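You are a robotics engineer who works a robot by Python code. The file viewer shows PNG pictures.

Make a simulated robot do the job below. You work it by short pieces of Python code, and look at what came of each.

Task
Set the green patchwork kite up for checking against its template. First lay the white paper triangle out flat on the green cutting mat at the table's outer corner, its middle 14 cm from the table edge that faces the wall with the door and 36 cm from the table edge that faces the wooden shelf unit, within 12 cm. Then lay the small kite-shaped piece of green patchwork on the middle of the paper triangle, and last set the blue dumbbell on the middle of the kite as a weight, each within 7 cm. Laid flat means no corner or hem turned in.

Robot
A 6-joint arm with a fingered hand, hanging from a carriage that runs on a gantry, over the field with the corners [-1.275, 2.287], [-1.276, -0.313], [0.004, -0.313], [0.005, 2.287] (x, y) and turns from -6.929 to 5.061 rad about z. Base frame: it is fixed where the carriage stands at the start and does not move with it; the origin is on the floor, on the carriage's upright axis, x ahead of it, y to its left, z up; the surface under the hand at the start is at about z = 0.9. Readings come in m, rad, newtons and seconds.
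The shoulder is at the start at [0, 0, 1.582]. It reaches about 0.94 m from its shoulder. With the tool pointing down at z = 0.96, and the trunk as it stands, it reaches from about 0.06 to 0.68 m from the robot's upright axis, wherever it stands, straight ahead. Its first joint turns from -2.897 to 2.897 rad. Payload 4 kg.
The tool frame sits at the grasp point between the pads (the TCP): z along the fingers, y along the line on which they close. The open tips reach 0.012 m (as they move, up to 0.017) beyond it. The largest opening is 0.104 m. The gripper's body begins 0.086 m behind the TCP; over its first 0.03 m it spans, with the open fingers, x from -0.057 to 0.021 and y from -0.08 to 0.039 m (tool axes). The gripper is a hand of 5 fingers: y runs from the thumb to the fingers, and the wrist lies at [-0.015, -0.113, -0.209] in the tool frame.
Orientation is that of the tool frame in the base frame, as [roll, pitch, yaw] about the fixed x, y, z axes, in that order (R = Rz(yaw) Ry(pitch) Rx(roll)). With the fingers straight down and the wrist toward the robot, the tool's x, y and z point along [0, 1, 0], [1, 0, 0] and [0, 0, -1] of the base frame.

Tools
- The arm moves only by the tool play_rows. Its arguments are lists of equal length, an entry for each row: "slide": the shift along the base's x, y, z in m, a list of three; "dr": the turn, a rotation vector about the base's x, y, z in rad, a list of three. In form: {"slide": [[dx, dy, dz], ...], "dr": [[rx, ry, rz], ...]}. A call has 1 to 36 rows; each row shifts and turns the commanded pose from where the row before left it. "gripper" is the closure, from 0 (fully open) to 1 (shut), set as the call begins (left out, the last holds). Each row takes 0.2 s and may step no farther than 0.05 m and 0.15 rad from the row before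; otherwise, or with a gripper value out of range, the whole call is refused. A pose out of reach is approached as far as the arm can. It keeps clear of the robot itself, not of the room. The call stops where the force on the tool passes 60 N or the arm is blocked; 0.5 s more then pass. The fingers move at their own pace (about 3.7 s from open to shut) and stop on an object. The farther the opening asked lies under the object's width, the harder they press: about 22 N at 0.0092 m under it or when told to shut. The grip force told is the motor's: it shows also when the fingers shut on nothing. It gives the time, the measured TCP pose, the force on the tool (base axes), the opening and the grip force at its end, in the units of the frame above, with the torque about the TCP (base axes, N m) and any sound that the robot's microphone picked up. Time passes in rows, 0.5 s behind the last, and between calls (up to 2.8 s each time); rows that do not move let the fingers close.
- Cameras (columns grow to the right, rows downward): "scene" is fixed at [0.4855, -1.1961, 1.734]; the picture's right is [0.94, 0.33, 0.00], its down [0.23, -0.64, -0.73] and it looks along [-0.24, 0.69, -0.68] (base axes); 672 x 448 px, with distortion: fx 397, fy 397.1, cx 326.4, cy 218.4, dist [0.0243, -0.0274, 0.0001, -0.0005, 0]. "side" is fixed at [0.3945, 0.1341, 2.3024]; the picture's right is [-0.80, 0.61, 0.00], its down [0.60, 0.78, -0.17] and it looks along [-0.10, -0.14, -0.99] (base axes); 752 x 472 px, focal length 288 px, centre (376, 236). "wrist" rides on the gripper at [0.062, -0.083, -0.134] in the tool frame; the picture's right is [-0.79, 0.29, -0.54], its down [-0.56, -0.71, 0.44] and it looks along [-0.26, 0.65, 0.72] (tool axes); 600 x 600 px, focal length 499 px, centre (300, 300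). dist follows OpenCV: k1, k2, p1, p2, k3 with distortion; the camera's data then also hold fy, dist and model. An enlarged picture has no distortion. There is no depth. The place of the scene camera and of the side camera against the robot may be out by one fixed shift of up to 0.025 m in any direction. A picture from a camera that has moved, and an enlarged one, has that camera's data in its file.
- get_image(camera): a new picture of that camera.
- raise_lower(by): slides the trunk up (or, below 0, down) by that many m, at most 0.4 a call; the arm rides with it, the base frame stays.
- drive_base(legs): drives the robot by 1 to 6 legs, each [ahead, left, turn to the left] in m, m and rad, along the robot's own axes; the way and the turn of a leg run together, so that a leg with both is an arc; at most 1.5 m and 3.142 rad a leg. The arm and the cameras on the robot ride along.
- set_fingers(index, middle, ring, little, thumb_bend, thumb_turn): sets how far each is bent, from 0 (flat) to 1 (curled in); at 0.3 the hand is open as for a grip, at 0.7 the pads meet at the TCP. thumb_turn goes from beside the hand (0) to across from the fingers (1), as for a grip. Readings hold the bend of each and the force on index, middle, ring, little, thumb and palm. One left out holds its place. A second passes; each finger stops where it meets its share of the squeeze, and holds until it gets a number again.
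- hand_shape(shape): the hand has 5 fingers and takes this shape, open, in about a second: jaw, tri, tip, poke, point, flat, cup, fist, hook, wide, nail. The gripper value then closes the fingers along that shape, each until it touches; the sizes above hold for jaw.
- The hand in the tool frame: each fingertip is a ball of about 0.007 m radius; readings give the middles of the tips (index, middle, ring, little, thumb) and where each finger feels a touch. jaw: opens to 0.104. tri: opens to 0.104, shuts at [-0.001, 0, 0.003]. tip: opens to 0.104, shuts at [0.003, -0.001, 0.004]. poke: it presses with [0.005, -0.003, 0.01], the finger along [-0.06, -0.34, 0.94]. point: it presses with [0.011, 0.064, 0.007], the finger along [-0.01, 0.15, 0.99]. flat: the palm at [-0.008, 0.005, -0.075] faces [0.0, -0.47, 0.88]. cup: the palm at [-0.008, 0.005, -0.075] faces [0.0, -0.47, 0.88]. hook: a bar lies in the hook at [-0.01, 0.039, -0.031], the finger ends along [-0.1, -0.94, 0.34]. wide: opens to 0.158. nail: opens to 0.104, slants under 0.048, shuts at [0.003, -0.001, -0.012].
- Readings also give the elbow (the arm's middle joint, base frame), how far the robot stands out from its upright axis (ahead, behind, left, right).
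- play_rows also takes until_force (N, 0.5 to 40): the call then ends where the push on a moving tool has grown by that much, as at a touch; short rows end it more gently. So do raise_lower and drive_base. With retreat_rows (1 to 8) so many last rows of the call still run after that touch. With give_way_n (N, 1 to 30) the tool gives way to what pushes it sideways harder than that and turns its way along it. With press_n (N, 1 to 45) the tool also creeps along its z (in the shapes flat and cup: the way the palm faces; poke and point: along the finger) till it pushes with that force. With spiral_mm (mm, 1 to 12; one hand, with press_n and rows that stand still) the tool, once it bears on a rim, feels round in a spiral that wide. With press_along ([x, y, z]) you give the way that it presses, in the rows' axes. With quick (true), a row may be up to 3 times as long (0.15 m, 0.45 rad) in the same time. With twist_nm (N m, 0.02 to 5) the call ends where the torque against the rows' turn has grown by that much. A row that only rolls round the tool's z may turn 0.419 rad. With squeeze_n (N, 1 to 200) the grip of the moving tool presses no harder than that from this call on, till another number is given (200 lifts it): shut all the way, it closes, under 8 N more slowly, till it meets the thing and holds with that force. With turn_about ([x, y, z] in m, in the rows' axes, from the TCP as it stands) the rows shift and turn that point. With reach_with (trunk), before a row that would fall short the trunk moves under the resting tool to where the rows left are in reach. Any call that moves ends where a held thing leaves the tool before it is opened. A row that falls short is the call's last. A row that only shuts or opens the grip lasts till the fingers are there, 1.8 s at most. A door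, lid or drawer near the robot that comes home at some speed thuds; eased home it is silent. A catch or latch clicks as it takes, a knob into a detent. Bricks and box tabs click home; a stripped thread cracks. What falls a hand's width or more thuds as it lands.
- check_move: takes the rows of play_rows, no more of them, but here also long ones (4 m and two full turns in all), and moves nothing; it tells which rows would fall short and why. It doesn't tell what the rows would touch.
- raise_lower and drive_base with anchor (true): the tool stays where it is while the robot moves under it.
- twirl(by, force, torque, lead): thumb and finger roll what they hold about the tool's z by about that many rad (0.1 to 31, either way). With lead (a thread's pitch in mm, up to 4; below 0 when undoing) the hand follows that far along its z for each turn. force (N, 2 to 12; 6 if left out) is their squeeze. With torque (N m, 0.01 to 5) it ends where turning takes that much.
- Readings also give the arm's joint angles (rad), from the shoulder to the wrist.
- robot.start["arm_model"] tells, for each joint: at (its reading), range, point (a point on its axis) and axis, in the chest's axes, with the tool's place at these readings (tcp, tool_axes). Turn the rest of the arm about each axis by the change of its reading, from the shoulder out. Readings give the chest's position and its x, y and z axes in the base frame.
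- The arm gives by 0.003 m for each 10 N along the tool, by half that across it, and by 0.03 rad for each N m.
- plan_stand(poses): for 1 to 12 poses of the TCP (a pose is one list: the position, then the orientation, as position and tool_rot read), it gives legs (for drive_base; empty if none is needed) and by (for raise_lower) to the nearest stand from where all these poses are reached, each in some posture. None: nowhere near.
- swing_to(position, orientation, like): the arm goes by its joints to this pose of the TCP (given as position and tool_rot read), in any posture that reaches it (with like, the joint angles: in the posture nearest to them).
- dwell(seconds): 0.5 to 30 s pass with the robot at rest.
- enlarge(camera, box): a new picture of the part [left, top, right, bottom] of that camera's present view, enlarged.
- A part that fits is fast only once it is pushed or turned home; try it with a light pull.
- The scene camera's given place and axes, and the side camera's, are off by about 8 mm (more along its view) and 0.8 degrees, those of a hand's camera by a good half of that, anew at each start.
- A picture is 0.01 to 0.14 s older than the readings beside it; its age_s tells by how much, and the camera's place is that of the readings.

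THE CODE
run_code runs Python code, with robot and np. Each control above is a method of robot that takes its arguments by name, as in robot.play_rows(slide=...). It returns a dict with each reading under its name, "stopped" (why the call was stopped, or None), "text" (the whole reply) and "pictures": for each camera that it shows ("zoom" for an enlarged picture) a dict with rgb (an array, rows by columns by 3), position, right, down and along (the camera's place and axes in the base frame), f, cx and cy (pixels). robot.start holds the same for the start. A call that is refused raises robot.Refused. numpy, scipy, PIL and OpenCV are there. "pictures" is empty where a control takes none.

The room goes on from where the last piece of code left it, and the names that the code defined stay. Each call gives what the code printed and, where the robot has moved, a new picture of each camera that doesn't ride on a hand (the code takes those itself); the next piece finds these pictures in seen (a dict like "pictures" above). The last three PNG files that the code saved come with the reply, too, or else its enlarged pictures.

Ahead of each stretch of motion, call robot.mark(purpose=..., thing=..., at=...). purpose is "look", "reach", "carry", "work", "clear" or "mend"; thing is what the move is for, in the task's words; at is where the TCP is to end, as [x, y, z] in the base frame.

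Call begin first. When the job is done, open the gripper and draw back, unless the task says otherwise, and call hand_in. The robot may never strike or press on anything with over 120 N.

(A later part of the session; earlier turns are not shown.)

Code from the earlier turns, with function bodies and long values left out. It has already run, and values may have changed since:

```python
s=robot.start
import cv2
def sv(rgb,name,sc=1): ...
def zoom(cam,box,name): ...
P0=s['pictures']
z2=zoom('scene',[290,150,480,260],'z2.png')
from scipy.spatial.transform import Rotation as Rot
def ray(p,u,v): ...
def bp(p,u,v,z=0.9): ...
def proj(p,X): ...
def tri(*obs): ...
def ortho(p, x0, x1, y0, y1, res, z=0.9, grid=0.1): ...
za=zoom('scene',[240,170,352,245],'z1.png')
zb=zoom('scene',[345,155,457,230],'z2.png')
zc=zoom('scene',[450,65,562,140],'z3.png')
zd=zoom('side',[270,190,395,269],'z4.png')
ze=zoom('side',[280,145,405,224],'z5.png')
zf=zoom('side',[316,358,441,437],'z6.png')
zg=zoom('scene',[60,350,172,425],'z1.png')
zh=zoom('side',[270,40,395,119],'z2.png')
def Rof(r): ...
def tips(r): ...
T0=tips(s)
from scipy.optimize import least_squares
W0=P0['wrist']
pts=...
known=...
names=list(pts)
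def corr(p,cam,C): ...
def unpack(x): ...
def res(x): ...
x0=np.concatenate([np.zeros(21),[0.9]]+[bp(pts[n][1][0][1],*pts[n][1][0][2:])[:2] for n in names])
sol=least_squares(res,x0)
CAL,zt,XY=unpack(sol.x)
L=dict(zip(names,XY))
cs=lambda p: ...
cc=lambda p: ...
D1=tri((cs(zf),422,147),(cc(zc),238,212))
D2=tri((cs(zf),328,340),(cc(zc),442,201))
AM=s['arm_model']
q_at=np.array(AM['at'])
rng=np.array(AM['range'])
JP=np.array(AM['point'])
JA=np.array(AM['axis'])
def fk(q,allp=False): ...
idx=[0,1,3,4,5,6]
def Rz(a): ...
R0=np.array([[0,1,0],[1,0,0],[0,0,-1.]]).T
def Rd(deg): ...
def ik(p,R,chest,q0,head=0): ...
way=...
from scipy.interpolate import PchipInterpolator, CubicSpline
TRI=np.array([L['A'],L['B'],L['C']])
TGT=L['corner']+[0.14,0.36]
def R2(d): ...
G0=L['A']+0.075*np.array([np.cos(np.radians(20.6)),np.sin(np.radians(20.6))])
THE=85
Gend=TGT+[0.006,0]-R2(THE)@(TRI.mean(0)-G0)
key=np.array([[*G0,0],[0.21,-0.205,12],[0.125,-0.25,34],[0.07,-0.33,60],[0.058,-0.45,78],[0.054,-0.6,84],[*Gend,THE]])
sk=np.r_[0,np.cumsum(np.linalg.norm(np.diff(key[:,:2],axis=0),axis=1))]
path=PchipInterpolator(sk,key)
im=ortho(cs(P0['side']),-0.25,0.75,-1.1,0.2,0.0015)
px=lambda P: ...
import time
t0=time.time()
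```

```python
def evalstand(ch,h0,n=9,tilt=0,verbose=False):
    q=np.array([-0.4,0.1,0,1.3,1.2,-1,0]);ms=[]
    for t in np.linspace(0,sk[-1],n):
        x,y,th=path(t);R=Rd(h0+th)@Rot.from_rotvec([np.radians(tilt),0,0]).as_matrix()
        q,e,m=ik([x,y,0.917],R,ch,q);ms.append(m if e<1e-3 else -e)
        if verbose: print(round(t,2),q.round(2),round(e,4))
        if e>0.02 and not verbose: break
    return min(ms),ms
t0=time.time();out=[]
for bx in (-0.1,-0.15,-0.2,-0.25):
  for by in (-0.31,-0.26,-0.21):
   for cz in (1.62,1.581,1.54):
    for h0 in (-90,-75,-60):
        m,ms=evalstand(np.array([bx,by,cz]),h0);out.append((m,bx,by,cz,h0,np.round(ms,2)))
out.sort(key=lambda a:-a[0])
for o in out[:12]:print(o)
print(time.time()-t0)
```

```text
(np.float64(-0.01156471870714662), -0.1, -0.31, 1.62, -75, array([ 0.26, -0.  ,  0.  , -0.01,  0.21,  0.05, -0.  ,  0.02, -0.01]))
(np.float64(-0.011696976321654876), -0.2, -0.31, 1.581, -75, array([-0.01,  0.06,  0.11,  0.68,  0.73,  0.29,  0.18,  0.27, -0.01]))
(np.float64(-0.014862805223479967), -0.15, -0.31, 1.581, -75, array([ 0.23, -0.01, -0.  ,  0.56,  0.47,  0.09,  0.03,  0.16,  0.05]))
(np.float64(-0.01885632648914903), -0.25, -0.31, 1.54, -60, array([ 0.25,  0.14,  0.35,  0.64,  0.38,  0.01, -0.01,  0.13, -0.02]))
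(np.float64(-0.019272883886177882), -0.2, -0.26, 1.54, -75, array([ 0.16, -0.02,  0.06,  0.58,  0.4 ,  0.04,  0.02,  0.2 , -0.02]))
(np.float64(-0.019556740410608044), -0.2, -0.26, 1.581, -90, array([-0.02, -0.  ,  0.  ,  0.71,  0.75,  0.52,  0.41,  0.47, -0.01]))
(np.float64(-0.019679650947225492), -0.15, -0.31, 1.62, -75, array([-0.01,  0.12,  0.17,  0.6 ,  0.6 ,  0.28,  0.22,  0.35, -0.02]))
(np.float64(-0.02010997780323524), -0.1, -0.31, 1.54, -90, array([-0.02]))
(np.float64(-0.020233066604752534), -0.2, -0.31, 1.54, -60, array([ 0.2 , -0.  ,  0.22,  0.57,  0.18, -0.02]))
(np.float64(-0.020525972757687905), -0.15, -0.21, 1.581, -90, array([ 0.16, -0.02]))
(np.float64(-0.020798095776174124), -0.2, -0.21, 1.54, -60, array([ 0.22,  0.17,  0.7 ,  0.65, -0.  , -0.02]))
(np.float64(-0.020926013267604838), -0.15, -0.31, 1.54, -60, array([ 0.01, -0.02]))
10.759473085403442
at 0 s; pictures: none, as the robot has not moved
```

```python
THE=85
key=np.array([[*G0,0],[0.21,-0.205,12],[0.125,-0.25,35],[0.07,-0.33,63],[Gend[0],Gend[1]+0.31,THE]])
sk=np.r_[0,np.cumsum(np.linalg.norm(np.diff(key[:,:2],axis=0),axis=1))]
path=PchipInterpolator(sk,key)
for cz in (1.581,1.62):
  for h0 in (-160,-145,-130,-120,-110,-100,-90):
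    ch=np.array([0,0,cz]);q=q_at.copy();ms=[]
    for f in np.linspace(0.2,1,5):
        q,e,m=ik((1-f)*np.array(s['position'])+f*np.r_[G0,0.95],Rd(h0*f),ch,q);ms.append(m if e<1e-3 else -e)
    for t in np.linspace(0,sk[-1],9):
        x,y,th=path(t);q,e,m=ik([x,y,0.917],Rd(h0+th),ch,q);ms.append(m if e<1e-3 else -e)
    print(cz,h0,np.round(ms,2).tolist())
```

```text
1.581 -160 [0.32, 0.77, 0.21, -0.06, -0.03, -0.01, -0.04, -0.07, -0.04, 0.0, 0.63, 0.86, 0.96, 1.12]
1.581 -145 [0.27, 0.78, 0.43, -0.04, -0.04, -0.02, -0.05, -0.05, -0.02, 0.32, 0.76, 0.85, 1.0, 0.89]
1.581 -130 [0.22, 0.79, 0.7, -0.02, -0.06, -0.03, -0.04, -0.03, 0.09, 0.73, 0.75, 0.9, 0.69, 0.61]
1.581 -120 [0.19, 0.81, 0.75, 0.0, -0.06, -0.03, -0.03, -0.01, 0.31, 0.69, 0.78, 0.66, 0.5, 0.47]
1.581 -110 [0.16, 0.77, 0.74, 0.16, -0.04, -0.02, -0.01, 0.07, 0.58, 0.68, 0.76, 0.45, 0.34, 0.36]
1.581 -100 [0.13, 0.65, 0.73, 0.35, -0.03, -0.0, 0.04, 0.29, 0.68, 0.69, 0.51, 0.27, 0.22, 0.3]
1.581 -90 [0.1, 0.55, 0.73, 0.57, -0.01, 0.11, 0.23, 0.54, 0.66, 0.74, 0.3, 0.13, 0.13, 0.28]
1.62 -160 [0.49, 0.9, 0.39, -0.03, -0.01, 0.21, -0.01, -0.03, -0.02, 0.2, 0.74, 0.9, 1.02, 1.18]
1.62 -145 [0.44, 0.91, 0.59, -0.01, -0.02, 0.07, -0.02, -0.02, 0.04, 0.47, 0.8, 0.9, 1.06, 0.96]
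1.62 -130 [0.39, 0.93, 0.83, 0.06, -0.03, 0.01, -0.01, -0.0, 0.27, 0.76, 0.79, 0.95, 0.79, 0.72]
1.62 -120 [0.36, 0.94, 0.89, 0.19, -0.03, 0.02, -0.0, 0.11, 0.47, 0.72, 0.82, 0.77, 0.63, 0.6]
1.62 -110 [0.33, 0.89, 0.87, 0.34, -0.02, 0.08, 0.09, 0.26, 0.7, 0.71, 0.85, 0.59, 0.49, 0.52]
1.62 -100 [0.3, 0.79, 0.86, 0.52, 0.0, 0.17, 0.23, 0.45, 0.72, 0.73, 0.64, 0.43, 0.38, 0.48]
1.62 -90 [0.28, 0.7, 0.86, 0.71, 0.14, 0.29, 0.39, 0.66, 0.69, 0.77, 0.46, 0.31, 0.31, -0.0]
at 0 s; pictures: none, as the robot has not moved
```

```python
last=s
def show(r):
    global last;last=r
    print({k:r.get(k) for k in('stopped','time','position','tool_rot','ft_force','width','gripper_force','finger forces','joint angles','chest position')})
    return r
def ease(n): 
    t=np.linspace(0,1,n+1);return 3*t*t-2*t**3
def rows(P,Rs):
    sl=np.diff(np.array(P),axis=0);dr=[Rot.from_matrix(b@a.T).as_rotvec() for a,b in zip(Rs[:-1],Rs[1:])]
    return dict(slide=sl.tolist(),dr=np.array(dr).tolist())
def curve(ps,R1=None,n=None,p0=None,Ra=None,vmax=0.04,rfrac=(0,1)):
    p0=np.array(last['position']) if p0 is None else np.array(p0);Ra=Rof(last) if Ra is None else Ra
    R1=Ra if R1 is None else R1
    K=np.array([p0]+[np.array(p,float) for p in ps]);u=np.r_[0,np.cumsum(np.linalg.norm(np.diff(K,axis=0),axis=1)+1e-9)]
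    rv=Rot.from_matrix(R1@Ra.T).as_rotvec()
    if n is None: n=int(min(36,max(2,np.ceil(1.5*u[-1]/vmax),np.ceil(1.5*np.linalg.norm(rv)/0.14/(rfrac[1]-rfrac[0])))))
    f=PchipInterpolator(u/u[-1],K);e=ease(n)
    return rows(f(e),[Rot.from_rotvec(rv*np.clip((a-rfrac[0])/(rfrac[1]-rfrac[0]),0,1)).as_matrix()@Ra for a in e])
def cat(*rs): return dict(slide=sum((r['slide'] for r in rs),[]),dr=sum((r['dr'] for r in rs),[]))
def still(n): return dict(slide=[[0,0,0]]*n,dr=[[0,0,0]]*n)
G0=np.array([0.318,-0.183]);H0=-88;THE=85
Gend=TGT+[0.006,0]-R2(THE)@(TRI.mean(0)-G0);print(Gend)
key=np.array([[*G0,0],[0.215,-0.195,12],[0.125,-0.24,35],[0.066,-0.32,63],[Gend[0],Gend[1]+0.305,THE]])
sk=np.r_[0,np.cumsum(np.linalg.norm(np.diff(key[:,:2],axis=0),axis=1))];path=PchipInterpolator(sk,key)
ap=curve([[0.24,-0.29,0.972],[*G0,0.94]],Rd(H0));print(len(ap['slide']))
pp=path(np.linspace(0,sk[-1],14))
sl=rows([[*G0,0.94]]+[[x,y,0.919] for x,y,_ in pp],[Rd(H0)]+[Rd(H0+t) for _,_,t in pp])
print(robot.check_move(**cat(ap,sl))['text'])
```

```text
[ 0.0491 -0.7524]
17
every row is in reach
fingertips at the last pose, as now bent (base frame): [[0.109, -0.439, 0.915], [0.108, -0.46, 0.914], [0.107, -0.481, 0.918], [0.102, -0.505, 0.936], [-0.009, -0.444, 0.916]]
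at 0 s; pictures: scene, side
```

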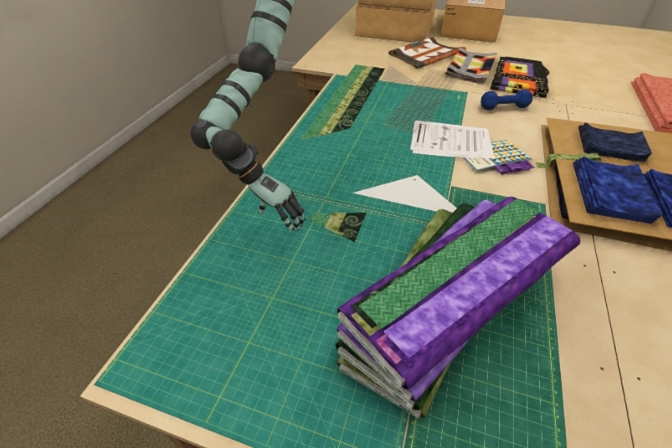

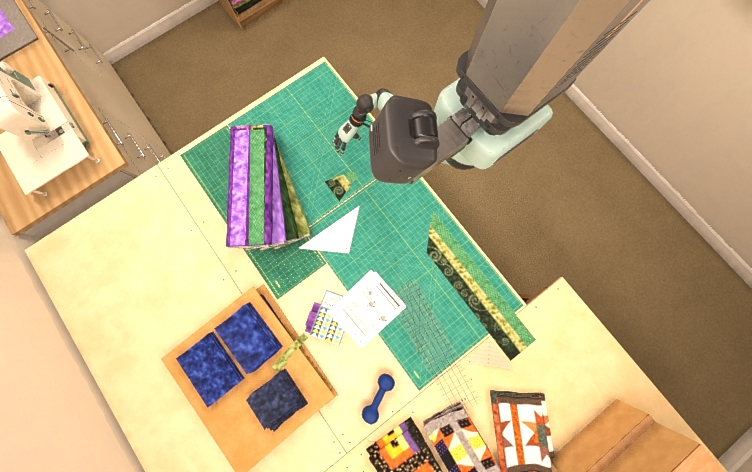

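```python
robot.mark(purpose='reach',thing='white paper triangle',at=[*G0.tolist(),0.918])
r=show(robot.play_rows(**ap,gripper=0.72));print(r['text'])
def zoomat(cam,X,half,name):
    p=cs(P0['side']) if cam=='side' else cc(P0['scene']);u,v=proj(p,X);H,W=p['rgb'].shape[:2];hh=half*H/W
    u=np.clip(u,half,W-half);v=np.clip(v,hh,H-hh)
    q=robot.enlarge(camera=cam,box=[int(u-half),int(v-hh),int(u+half),int(v+hh)])['pictures']['zoom'];sv(q['rgb'],name)
    return corr(q,cam,CAL)
def wrist(name='w.png'):
    p=robot.get_image(camera='wrist')['pictures']['wrist'];sv(p['rgb'],name)
    M=Rof(last)@Rof(s).T
    return corr(p,'w',{'w':(M@CAL['wrist'][0],M@CAL['wrist'][1])})
def look(X=None,half=62):
    global ZS,ZC,WR
    X=last['position'] if X is None else X
    ZS=zoomat('side',X,half,'zs.png');ZC=zoomat('scene',X,half,'zc.png');WR=wrist()
look();print(tips(r))
```

```text
{'stopped': None, 'time': 4.1, 'position': [0.3197, -0.1829, 0.9395], 'tool_rot': [-3.138, 0.002, 0.034], 'ft_force': [0.1, 0.0, -0.7], 'width': 0.0277, 'gripper_force': 0.1, 'finger forces': [0.1, 0.0, 0.1, 0.0, 0.0, 0.0], 'joint angles': [-0.024, 0.031, 0.0, 1.459, 1.457, -0.922, 0.133], 'chest position': [-0.0006, 0.001, 1.5813]}
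time: 4.1
position: [0.3197, -0.1829, 0.9395]
tool_rot: [-3.138, 0.002, 0.034]
ft_force: [0.1, 0.0, -0.7]
moment: [-0.03, -0.01, 0.02]
width: 0.0277
gripper_force: 0.1
shape: jaw
bend: [0.59, 0.59, 0.59, 0.59, 0.6, 1.0]
finger forces: [0.1, 0.0, 0.1, 0.0, 0.0, 0.0]
fingertips: [[0.0072, 0.0214, 0.0038], [-0.0102, 0.021, 0.0036], [-0.0286, 0.0216, 0.0008], [-0.0485, 0.0231, -0.0121], [0.0004, -0.0232, 0.0023]]
joint angles: [-0.024, 0.031, 0.0, 1.459, 1.457, -0.922, 0.133]
elbow: [0.051, 0.0072, 1.2072]
joints allow a turn about the tool's z of: [0.0, -1.92]
trunk travel left (down, up): [-0.532, 0.066]
robot x, y, heading: [0.0008, 0.0011, 0.0]
stands out: [0.396, 0.094, 0.094, 0.242]
chest position: [-0.0006, 0.001, 1.5813]
chest axes: [[1.0, 0.0, 0.0001], [0.0, 1.0, 0.0], [-0.0001, 0.0, 1.0]]
[[ 0.3276 -0.204   0.9356]
 [ 0.3102 -0.2042  0.9358]
 [ 0.2918 -0.2055  0.9387]
 [ 0.272  -0.2077  0.9516]
 [ 0.3193 -0.1597  0.9373]]
at 4 s; pictures: scene, side, zs.png, zc.png, w.png
```

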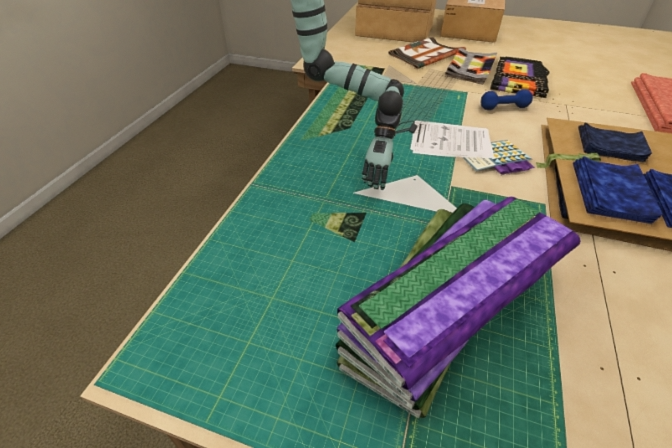

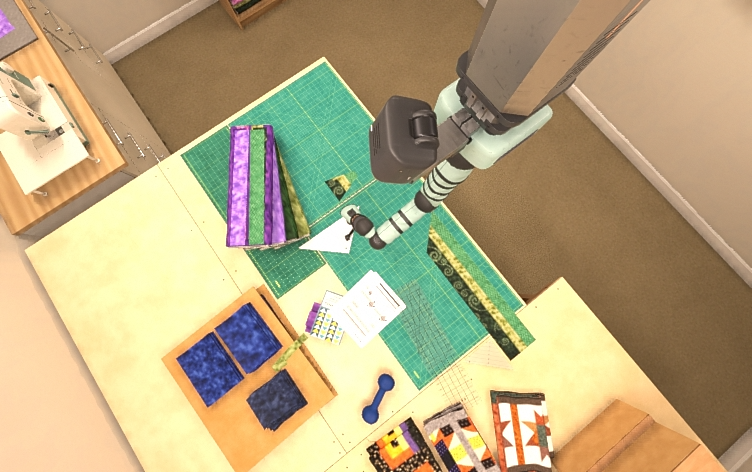

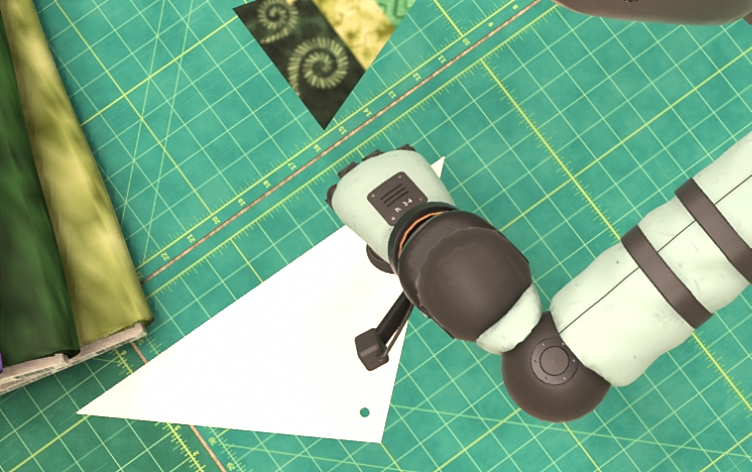

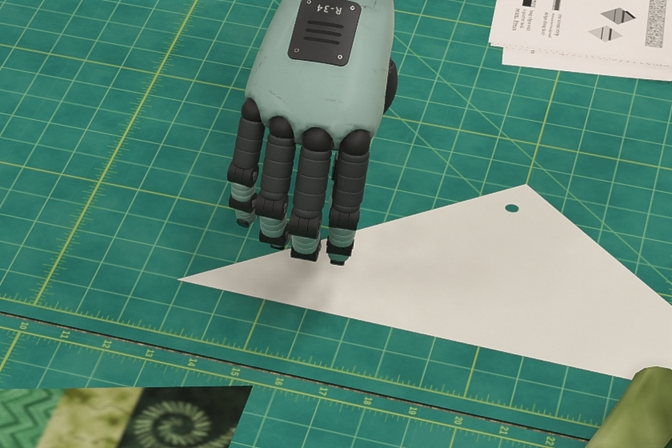

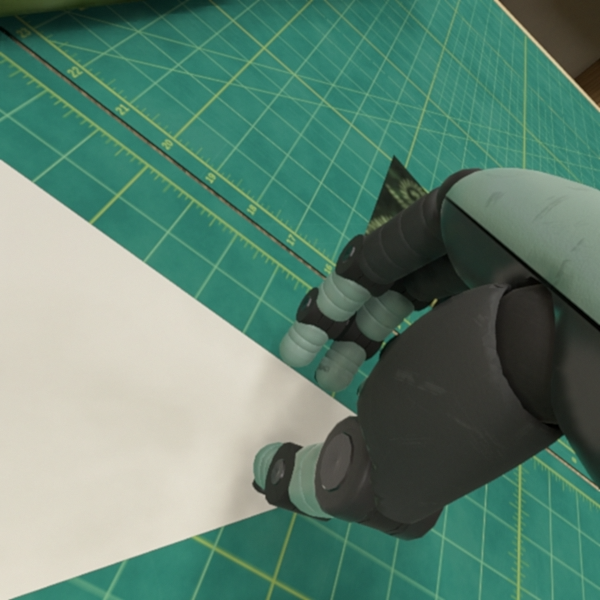

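```python
for z in (0.9,0.904,0.908): print(z,[bp(WR,u,v,z)[:2] for u,v in((0,160),(352,411),(275,508),(5,599),(393,155))])
print(proj(WR,tips(last)).round(0))
Rtilt=Rot.from_rotvec([-0.03,0,0]).as_matrix()
dn=curve([[*G0,0.905]],Rd(H0)@Rtilt,n=7,rfrac=(0,0.6))
print(robot.check_move(**dn)['text'])
```

```text
0.9 [array([ 0.4599, -0.2229]), array([ 0.279 , -0.2203]), array([ 0.2995, -0.1627]), array([ 0.3667, -0.1032]), array([ 0.3061, -0.427 ])]
0.904 [array([ 0.4582, -0.22  ]), array([ 0.2814, -0.2175]), array([ 0.3014, -0.1612]), array([ 0.3671, -0.103 ]), array([ 0.3078, -0.4195])]
0.908 [array([ 0.4564, -0.2171]), array([ 0.2837, -0.2146]), array([ 0.3032, -0.1597]), array([ 0.3674, -0.1028]), array([ 0.3095, -0.412 ])]
[[301. 352.]
 [338. 377.]
 [379. 397.]
 [441. 410.]
 [281. 470.]]
every row is in reach
fingertips at the last pose, as now bent (base frame): [[0.325, -0.205, 0.902], [0.308, -0.204, 0.901], [0.29, -0.206, 0.905], [0.27, -0.207, 0.917], [0.317, -0.16, 0.901]]
at 4 s; pictures: scene, side
```

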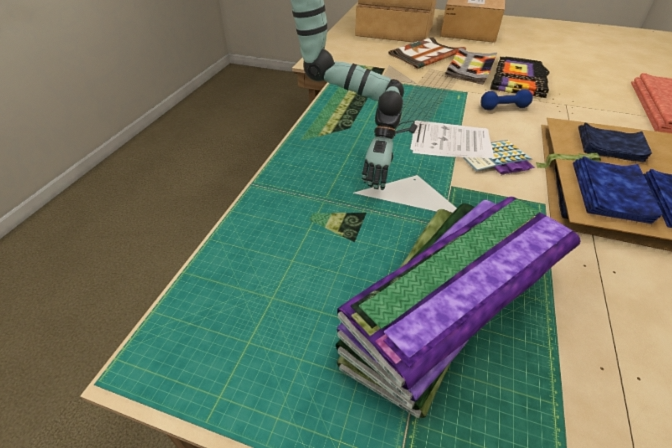

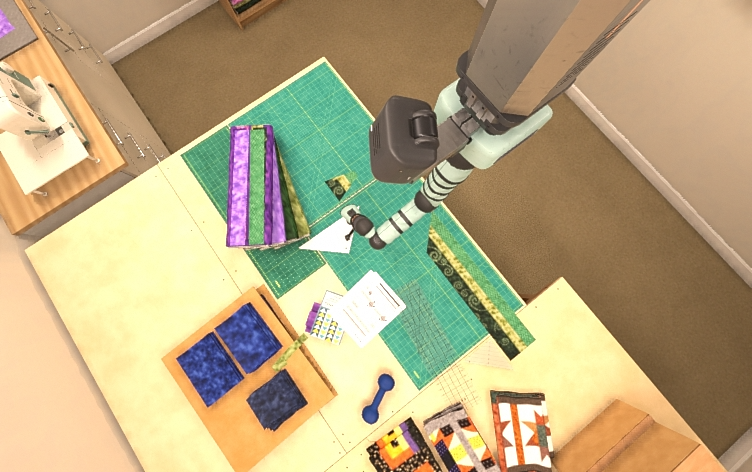

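```python
Rp=Rd(H0)@Rtilt
d1=curve([[0.318,-0.184,0.923]],Rp,n=3)
d2=dict(slide=[[0,0,-0.002]]*9,dr=[[0,0,0]]*9)
r=show(robot.play_rows(**cat(d1,d2),until_force=2.0));print(r['text']);look()
```

```text
{'stopped': "stopped in row 9: the force on the tool changed by as much as was asked; the commanded pose now lies on the row's line, as far along as the tool got", 'time': 6.4, 'position': [0.3191, -0.1847, 0.9146], 'tool_rot': [3.115, -0.005, 0.036], 'ft_force': [0.2, 0.3, 1.1], 'width': 0.0277, 'gripper_force': 0.1, 'finger forces': [0.1, 0.0, 0.0, 0.1, 0.0, 0.0], 'joint angles': [-0.037, 0.012, 0.0, 1.374, 1.342, -0.874, 0.298], 'chest position': [-0.0007, 0.001, 1.5812]}
time: 6.4
position: [0.3191, -0.1847, 0.9146]
tool_rot: [3.115, -0.005, 0.036]
ft_force: [0.2, 0.3, 1.1]
moment: [0.01, 0.01, 0.02]
width: 0.0277
gripper_force: 0.1
shape: jaw
bend: [0.59, 0.59, 0.59, 0.59, 0.6, 1.0]
finger forces: [0.1, 0.0, 0.0, 0.1, 0.0, 0.0]
fingertips: [[0.0072, 0.0214, 0.0038], [-0.0102, 0.021, 0.0036], [-0.0286, 0.0216, 0.0008], [-0.0485, 0.0231, -0.0121], [0.0004, -0.0232, 0.0023]]
joint angles: [-0.037, 0.012, 0.0, 1.374, 1.342, -0.874, 0.298]
elbow: [0.0408, 0.0029, 1.2043]
joints allow a turn about the tool's z of: [0.0, -2.269]
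trunk travel left (down, up): [-0.532, 0.066]
robot x, y, heading: [0.0008, 0.0011, 0.0]
stands out: [0.392, 0.094, 0.094, 0.243]
chest position: [-0.0007, 0.001, 1.5812]
chest axes: [[1.0, 0.0, 0.0], [0.0, 1.0, 0.0], [0.0, 0.0, 1.0]]
stopped in row 9: the force on the tool changed by as much as was asked; the commanded pose now lies on the row's line, as far along as the tool got
at 6 s; pictures: scene, side, zs.png, zc.png, w.png
```

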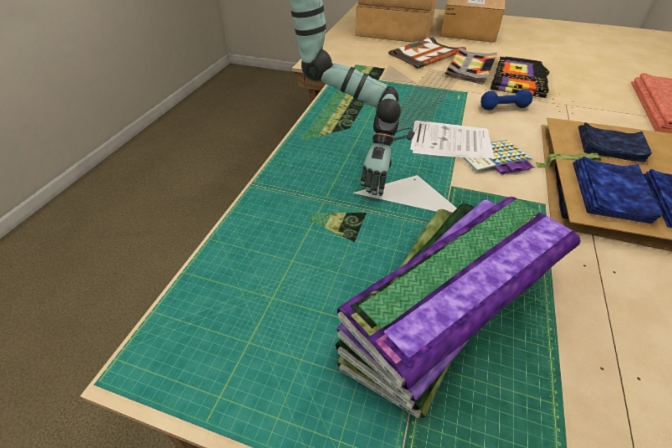

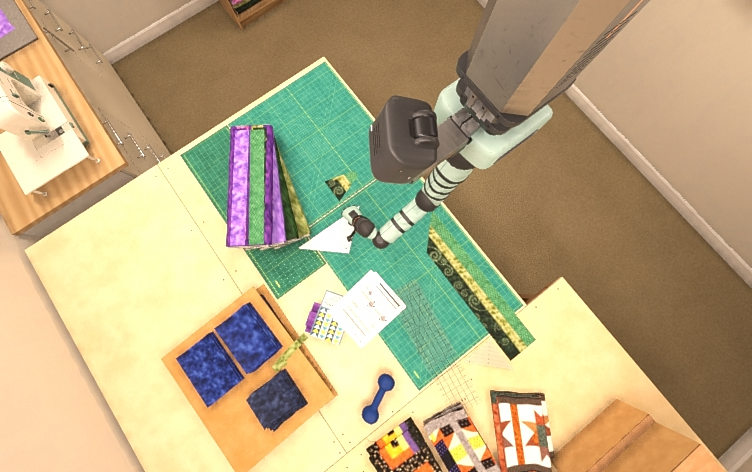

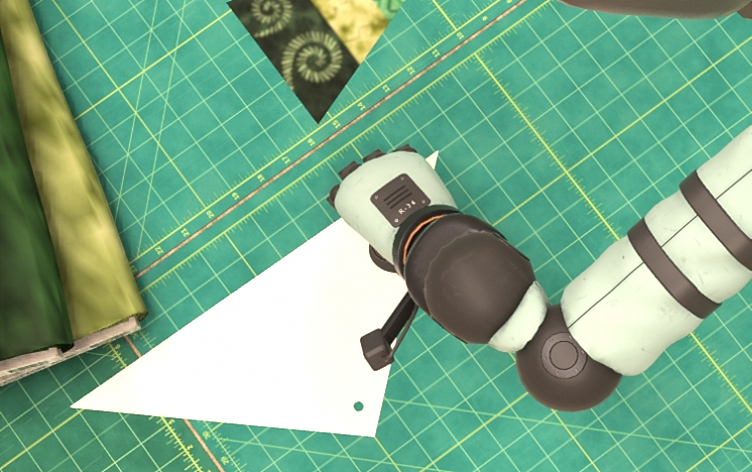

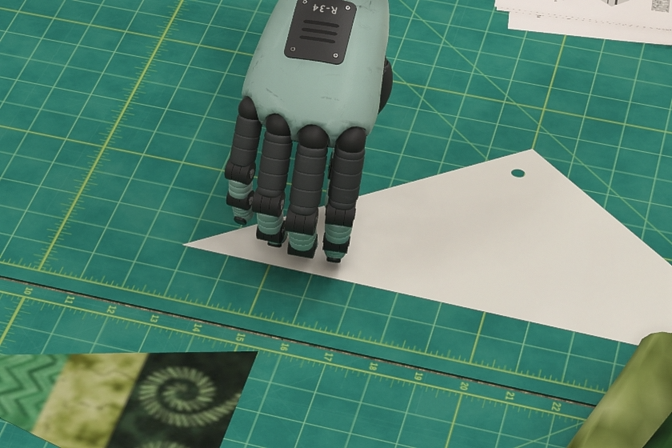

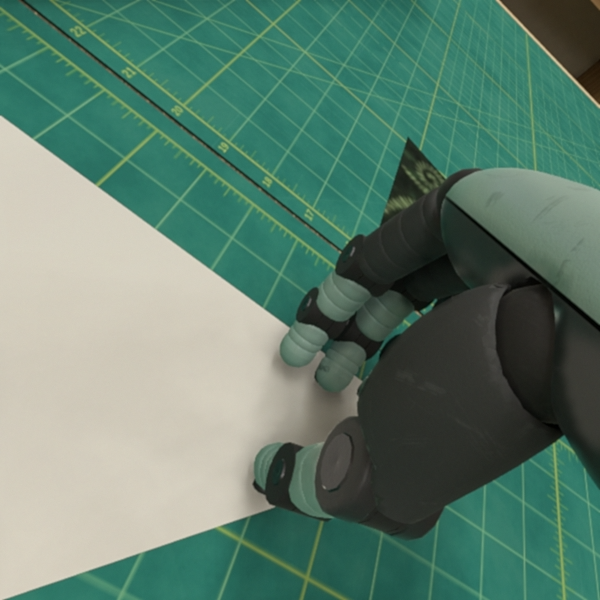

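```python
def slide_rows(t0,t1,n):
    pp=path(t0+(t1-t0)*ease(n))
    return rows([[x,y,0] for x,y,_ in pp],[Rd(t) for _,_,t in pp])
robot.mark(purpose='carry',thing='white paper triangle',at=[*Gend.tolist(),0.914])
r=show(robot.play_rows(**cat(still(1),slide_rows(0,0.04,5)),press_n=3.5,press_along=[0,0,-1]));print(r['text']);look()
```

```text
{'stopped': None, 'time': 8.1, 'position': [0.2792, -0.1864, 0.9157], 'tool_rot': [3.112, -0.01, 0.091], 'ft_force': [1.3, 0.5, 3.8], 'width': 0.0291, 'gripper_force': 0.0, 'finger forces': [0.1, 0.1, 0.1, 0.0, 1.1, 0.1], 'joint angles': [-0.028, -0.122, 0.0, 1.517, 1.285, -0.86, 0.286], 'chest position': [-0.0005, 0.001, 1.5813]}
time: 8.1
position: [0.2792, -0.1864, 0.9157]
tool_rot: [3.112, -0.01, 0.091]
ft_force: [1.3, 0.5, 3.8]
moment: [0.11, -0.03, -0.03]
width: 0.0291
gripper_force: 0.0
shape: jaw
bend: [0.59, 0.59, 0.59, 0.59, 0.59, 1.0]
finger forces: [0.1, 0.1, 0.1, 0.0, 1.1, 0.1]
fingertips: [[0.0072, 0.0214, 0.0038], [-0.0102, 0.021, 0.0036], [-0.0286, 0.0216, 0.0008], [-0.0485, 0.0231, -0.0121], [0.0007, -0.0217, 0.0029]]
touch: [-, -, -, -, [0.0039, -0.0248, 0.0117]]
joint angles: [-0.028, -0.122, 0.0, 1.517, 1.285, -0.86, 0.286]
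elbow: [-0.007, 0.0001, 1.2014]
joints allow a turn about the tool's z of: [0.175, -1.92]
trunk travel left (down, up): [-0.532, 0.066]
robot x, y, heading: [0.0008, 0.0011, 0.0]
stands out: [0.345, 0.094, 0.094, 0.246]
chest position: [-0.0005, 0.001, 1.5813]
chest axes: [[1.0, 0.0, 0.0003], [0.0, 1.0, -0.0001], [-0.0003, 0.0001, 1.0]]
at 8 s; pictures: scene, side, zs.png, zc.png, w.png
```

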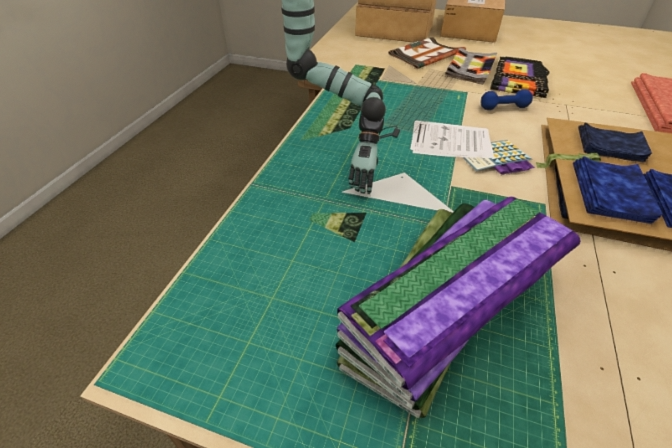

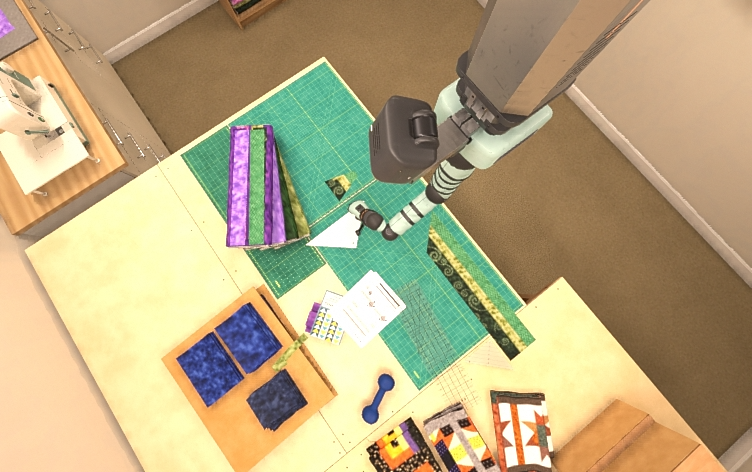

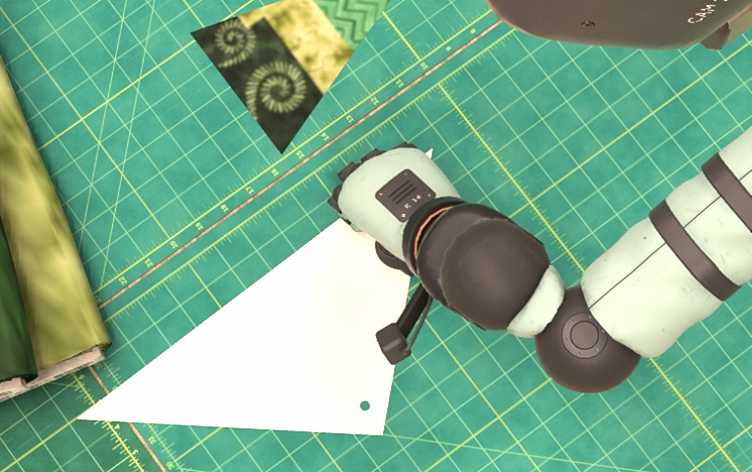

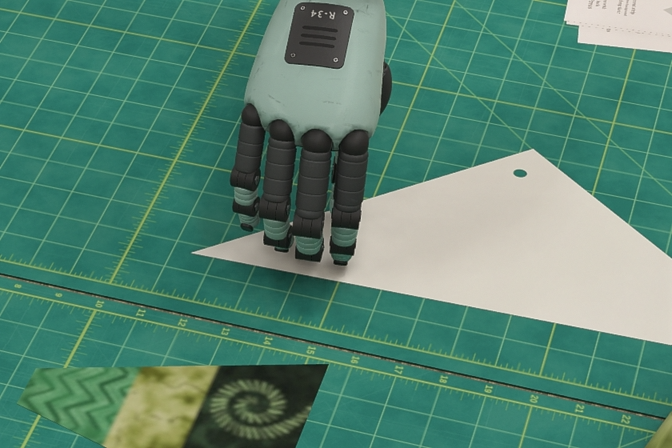

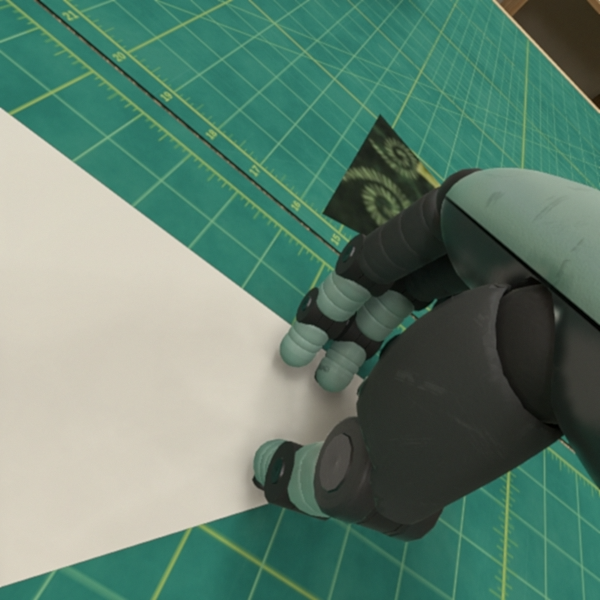

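```python
def slide_rows(t0,t1,n,tilt0=0,tilt1=0,k=3):
    pp=path(t0+(t1-t0)*ease(n))
    tl=tilt0+(tilt1-tilt0)*np.clip(np.arange(n+1)/k,0,1)
    return rows([[x,y,0] for x,y,_ in pp],[Rd(H0+t)@Rot.from_rotvec([a,0,0]).as_matrix() for (_,_,t),a in zip(pp,tl)])
r=show(robot.play_rows(**slide_rows(0.04,0.125,9,-0.03,0.025),press_n=3.5,press_along=[0,0,-1]));print(r['moment'],r.get('touch'));look()
```

```text
{'stopped': None, 'time': 10.6, 'position': [0.1948, -0.2016, 0.9146], 'tool_rot': [-3.121, -0.007, 0.312], 'ft_force': [0.4, -0.3, 4.0], 'width': 0.0292, 'gripper_force': 0.0, 'finger forces': [0.8, 0.0, 0.0, 0.0, 0.1, 0.0], 'joint angles': [0.311, -0.419, 0.0, 1.789, 0.759, -0.813, 0.246], 'chest position': [-0.0006, 0.0009, 1.5813]}
[-0.1, -0.06, 0.02] [[0.0114, 0.0224, 0.012], None, None, None, None]
at 11 s; pictures: scene, side, zs.png, zc.png, w.png
```

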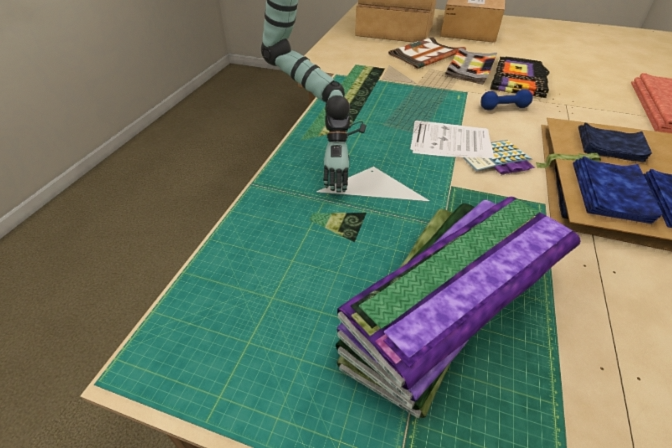

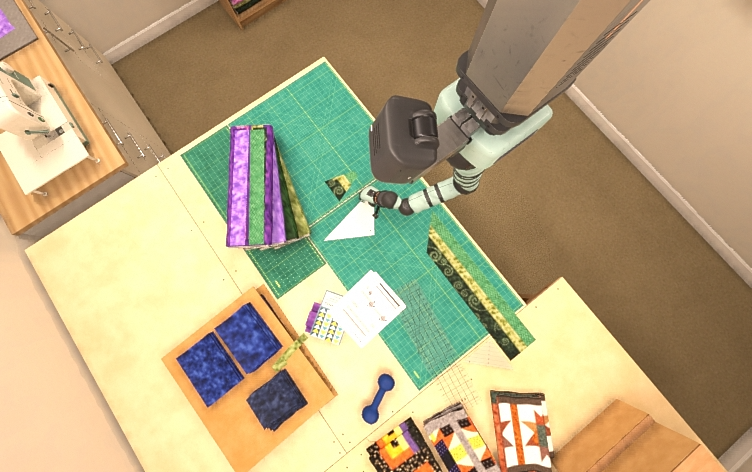

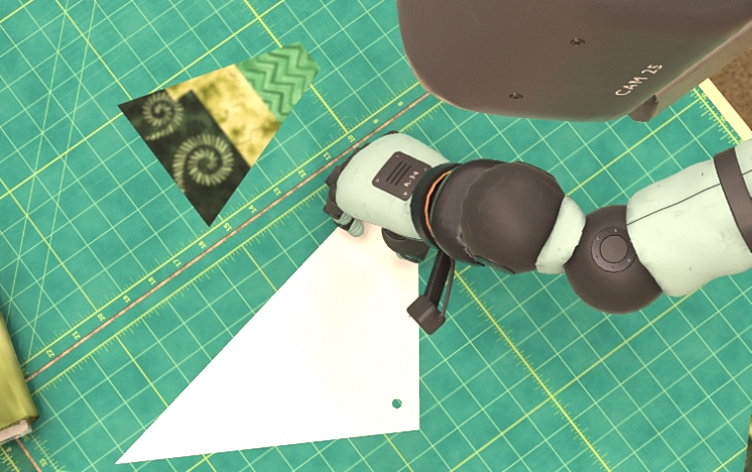

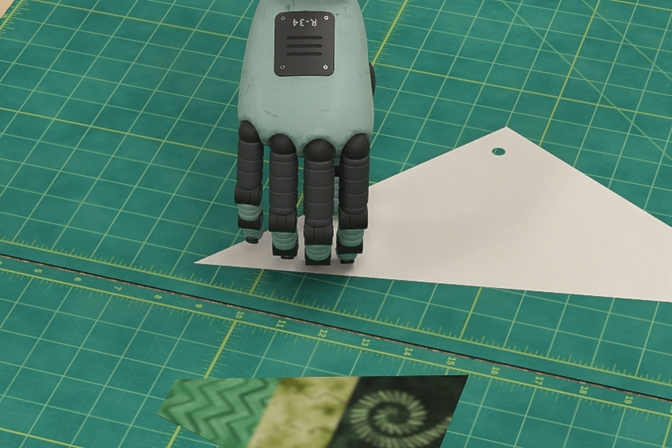

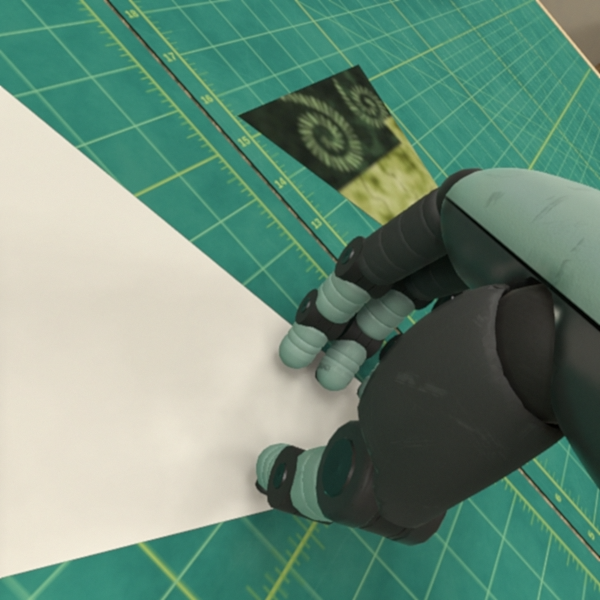

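```python
ZT=0.9025
def rel(P): return ((np.r_[P[:2],0]-np.r_[last['position'][:2],0])@Rof(last))[:2]
A_,B_,C_=bp(ZC,194,263,ZT),bp(ZS,419,430,ZT),bp(ZS,115,464,ZT);print(A_,B_,C_,np.degrees(np.arctan2(*(C_-A_)[1::-1])),rel(A_),rel(B_),rel(C_))
r=show(robot.play_rows(**slide_rows(0.125,0.205,8,0.025,0.004),press_n=3.5,press_along=[0,0,-1]));print(r['moment'],r.get('touch'));look()
```

```text
[ 0.1198 -0.2492  0.9025] [ 0.2628 -0.0559  0.9025] [ 0.4755 -0.1795  0.9025] 11.083059358685437 [-0.086   0.0222] [ 0.1095 -0.1177] [0.2739 0.0651]
{'stopped': None, 'time': 12.7, 'position': [0.1241, -0.2414, 0.913], 'tool_rot': [3.138, -0.004, 0.647], 'ft_force': [1.3, 1.1, 5.1], 'width': 0.0252, 'gripper_force': 0.0, 'finger forces': [0.1, 0.1, 0.0, 0.0, 0.0, 0.0], 'joint angles': [1.534, -0.471, 0.0, 1.815, -0.489, -0.73, -0.168], 'chest position': [-0.0006, 0.001, 1.5813]}
[0.03, 0.02, -0.03] None
at 13 s; pictures: scene, side, zs.png, zc.png, w.png
```

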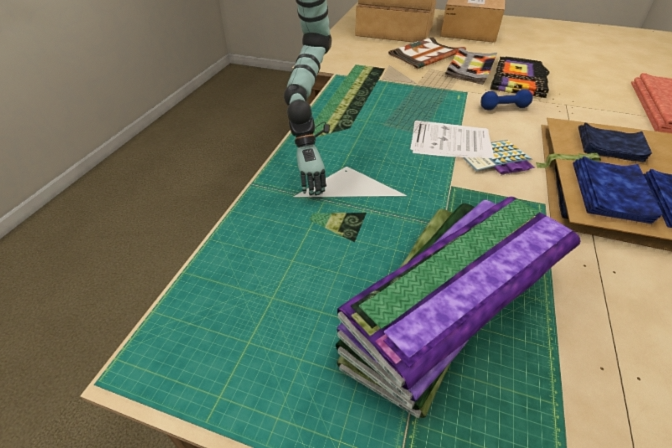

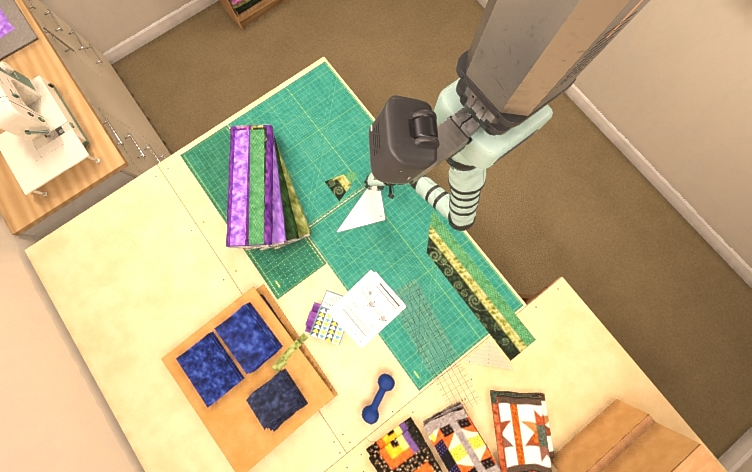

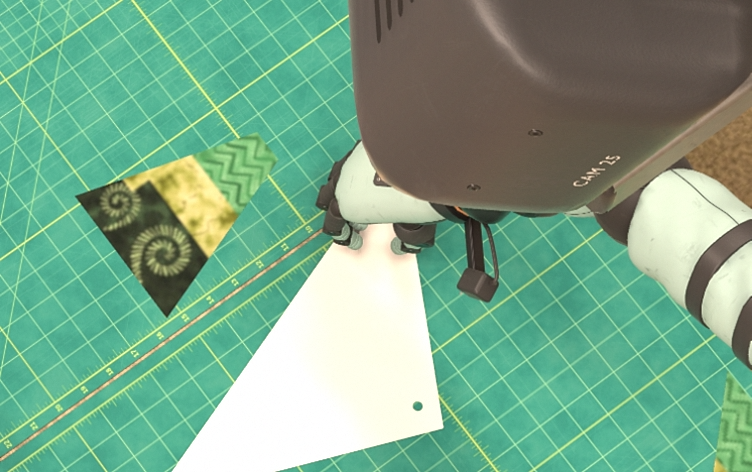

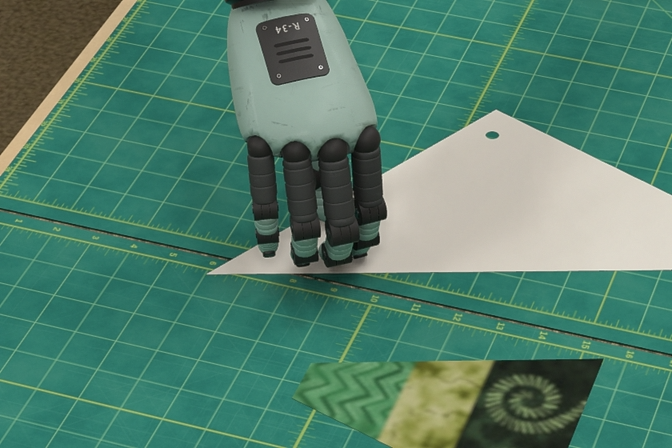

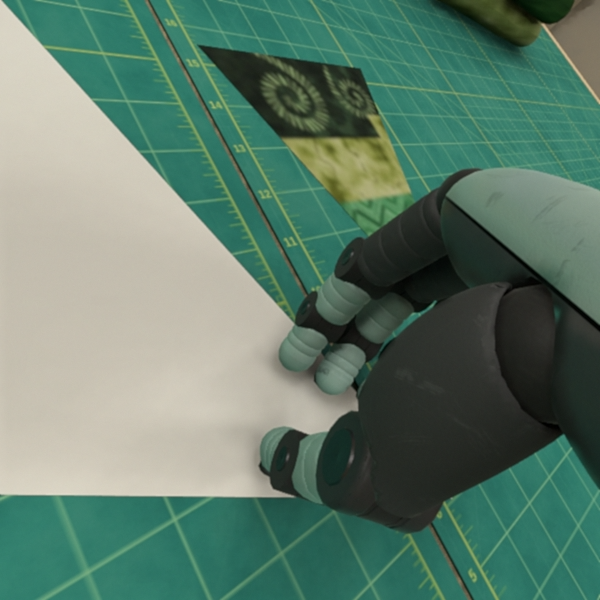

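```python
print(last['text'])
def paper_pose(p,th0,c0,z=ZT):
    # fit the triangle's outline to the white pixels of a picture
    im=p['rgb'].astype(int);m=(im.min(2)>150)&(np.abs(im[...,0]-im[...,2])<32)
    vs,us=np.nonzero(m);return m
def fitpose(obs):
    X=np.array([TRI[i] for i in obs]);Y=np.array([obs[i][:2] for i in obs]);a=X-X.mean(0);b=Y-Y.mean(0)
    th=np.degrees(np.arctan2((a[:,0]*b[:,1]-a[:,1]*b[:,0]).sum(),(a*b).sum()))
    P=(TRI-X.mean(0))@R2(th).T+Y.mean(0);return th,P
def margins(P):
    out=[]
    for t in tips(last)[[0,1,2,4],:2]:
        d=[]
        for i,j in((0,1),(2,0)):
            e=(P[j]-P[i])/np.linalg.norm(P[j]-P[i]);w=t-P[i];d.append(round(float(w[0]*e[1]-w[1]*e[0]),4))
        out.append(d)
    return out
th,P=fitpose({0:bp(ZC,206,274,ZT),1:bp(ZC,497,110,ZT)});print(th,P,[rel(p) for p in P],margins(P))
```

```text
time: 12.7
position: [0.1241, -0.2414, 0.913]
tool_rot: [3.138, -0.004, 0.647]
ft_force: [1.3, 1.1, 5.1]
moment: [0.03, 0.02, -0.03]
width: 0.0252
gripper_force: 0.0
shape: jaw
bend: [0.6, 0.6, 0.59, 0.59, 0.61, 1.0]
finger forces: [0.1, 0.1, 0.0, 0.0, 0.0, 0.0]
fingertips: [[0.0072, 0.0202, 0.0036], [-0.0098, 0.021, 0.004], [-0.0286, 0.0216, 0.0008], [-0.0485, 0.0222, -0.0123], [0.0002, -0.0179, 0.0025]]
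joint angles: [1.534, -0.471, 0.0, 1.815, -0.489, -0.73, -0.168]
elbow: [-0.0069, 0.1357, 1.2307]
joints allow a turn about the tool's z of: [1.047, -0.698]
trunk travel left (down, up): [-0.532, 0.066]
robot x, y, heading: [0.0008, 0.0011, 0.0]
stands out: [0.311, 0.094, 0.198, 0.308]
chest position: [-0.0006, 0.001, 1.5813]
chest axes: [[1.0, 0.0, 0.0002], [0.0, 1.0, 0.0], [-0.0002, 0.0, 1.0]]
19.868540204924905 [[ 0.06   -0.2962]
 [ 0.174  -0.0838]
 [ 0.4004 -0.1777]] [array([-0.0841,  0.0051]), array([ 0.1348, -0.0957]), array([0.2589, 0.1157])] [[0.052, 0.0136], [0.0456, 0.0077], [0.0382, 0.0013], [0.0144, 0.0478]]
at 13 s; pictures: none, as the robot has not moved
```

```python
def drag(ps,dth,n,press=3.5,dt=(0,0)):
    z=last['position'][2]
    rr=curve([[*p,z] for p in ps],Rz(np.radians(dth))@Rof(last)@Rot.from_rotvec([dt[0],dt[1],0]).as_matrix(),n=n)
    r=show(robot.play_rows(**rr,press_n=press,press_along=[0,0,-1]));print(r['moment'],r.get('touch'),r['fingertips']);return r
drag([[0.072,-0.285]],9,9);look(np.array(last['position'])+[0.08,0.05,0],75)
```

```text
{'stopped': None, 'time': 15.0, 'position': [0.0725, -0.2848, 0.9148], 'tool_rot': [3.141, -0.003, 0.802], 'ft_force': [0.3, 0.8, 2.9], 'width': 0.0324, 'gripper_force': 0.0, 'finger forces': [0.1, 0.0, 0.1, 0.0, 0.0, 0.0], 'joint angles': [1.974, -0.281, 0.0, 1.677, -1.014, -0.846, -0.246], 'chest position': [-0.0006, 0.001, 1.5812]}
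[-0.06, -0.07, 0.06] None [[0.0075, 0.0243, 0.0044], [-0.0109, 0.0223, 0.0037], [-0.0286, 0.0216, 0.0008], [-0.0477, 0.0234, -0.0121], [-0.0007, -0.0254, 0.0025]]
at 15 s; pictures: scene, side, zs.png, zc.png, w.png
```

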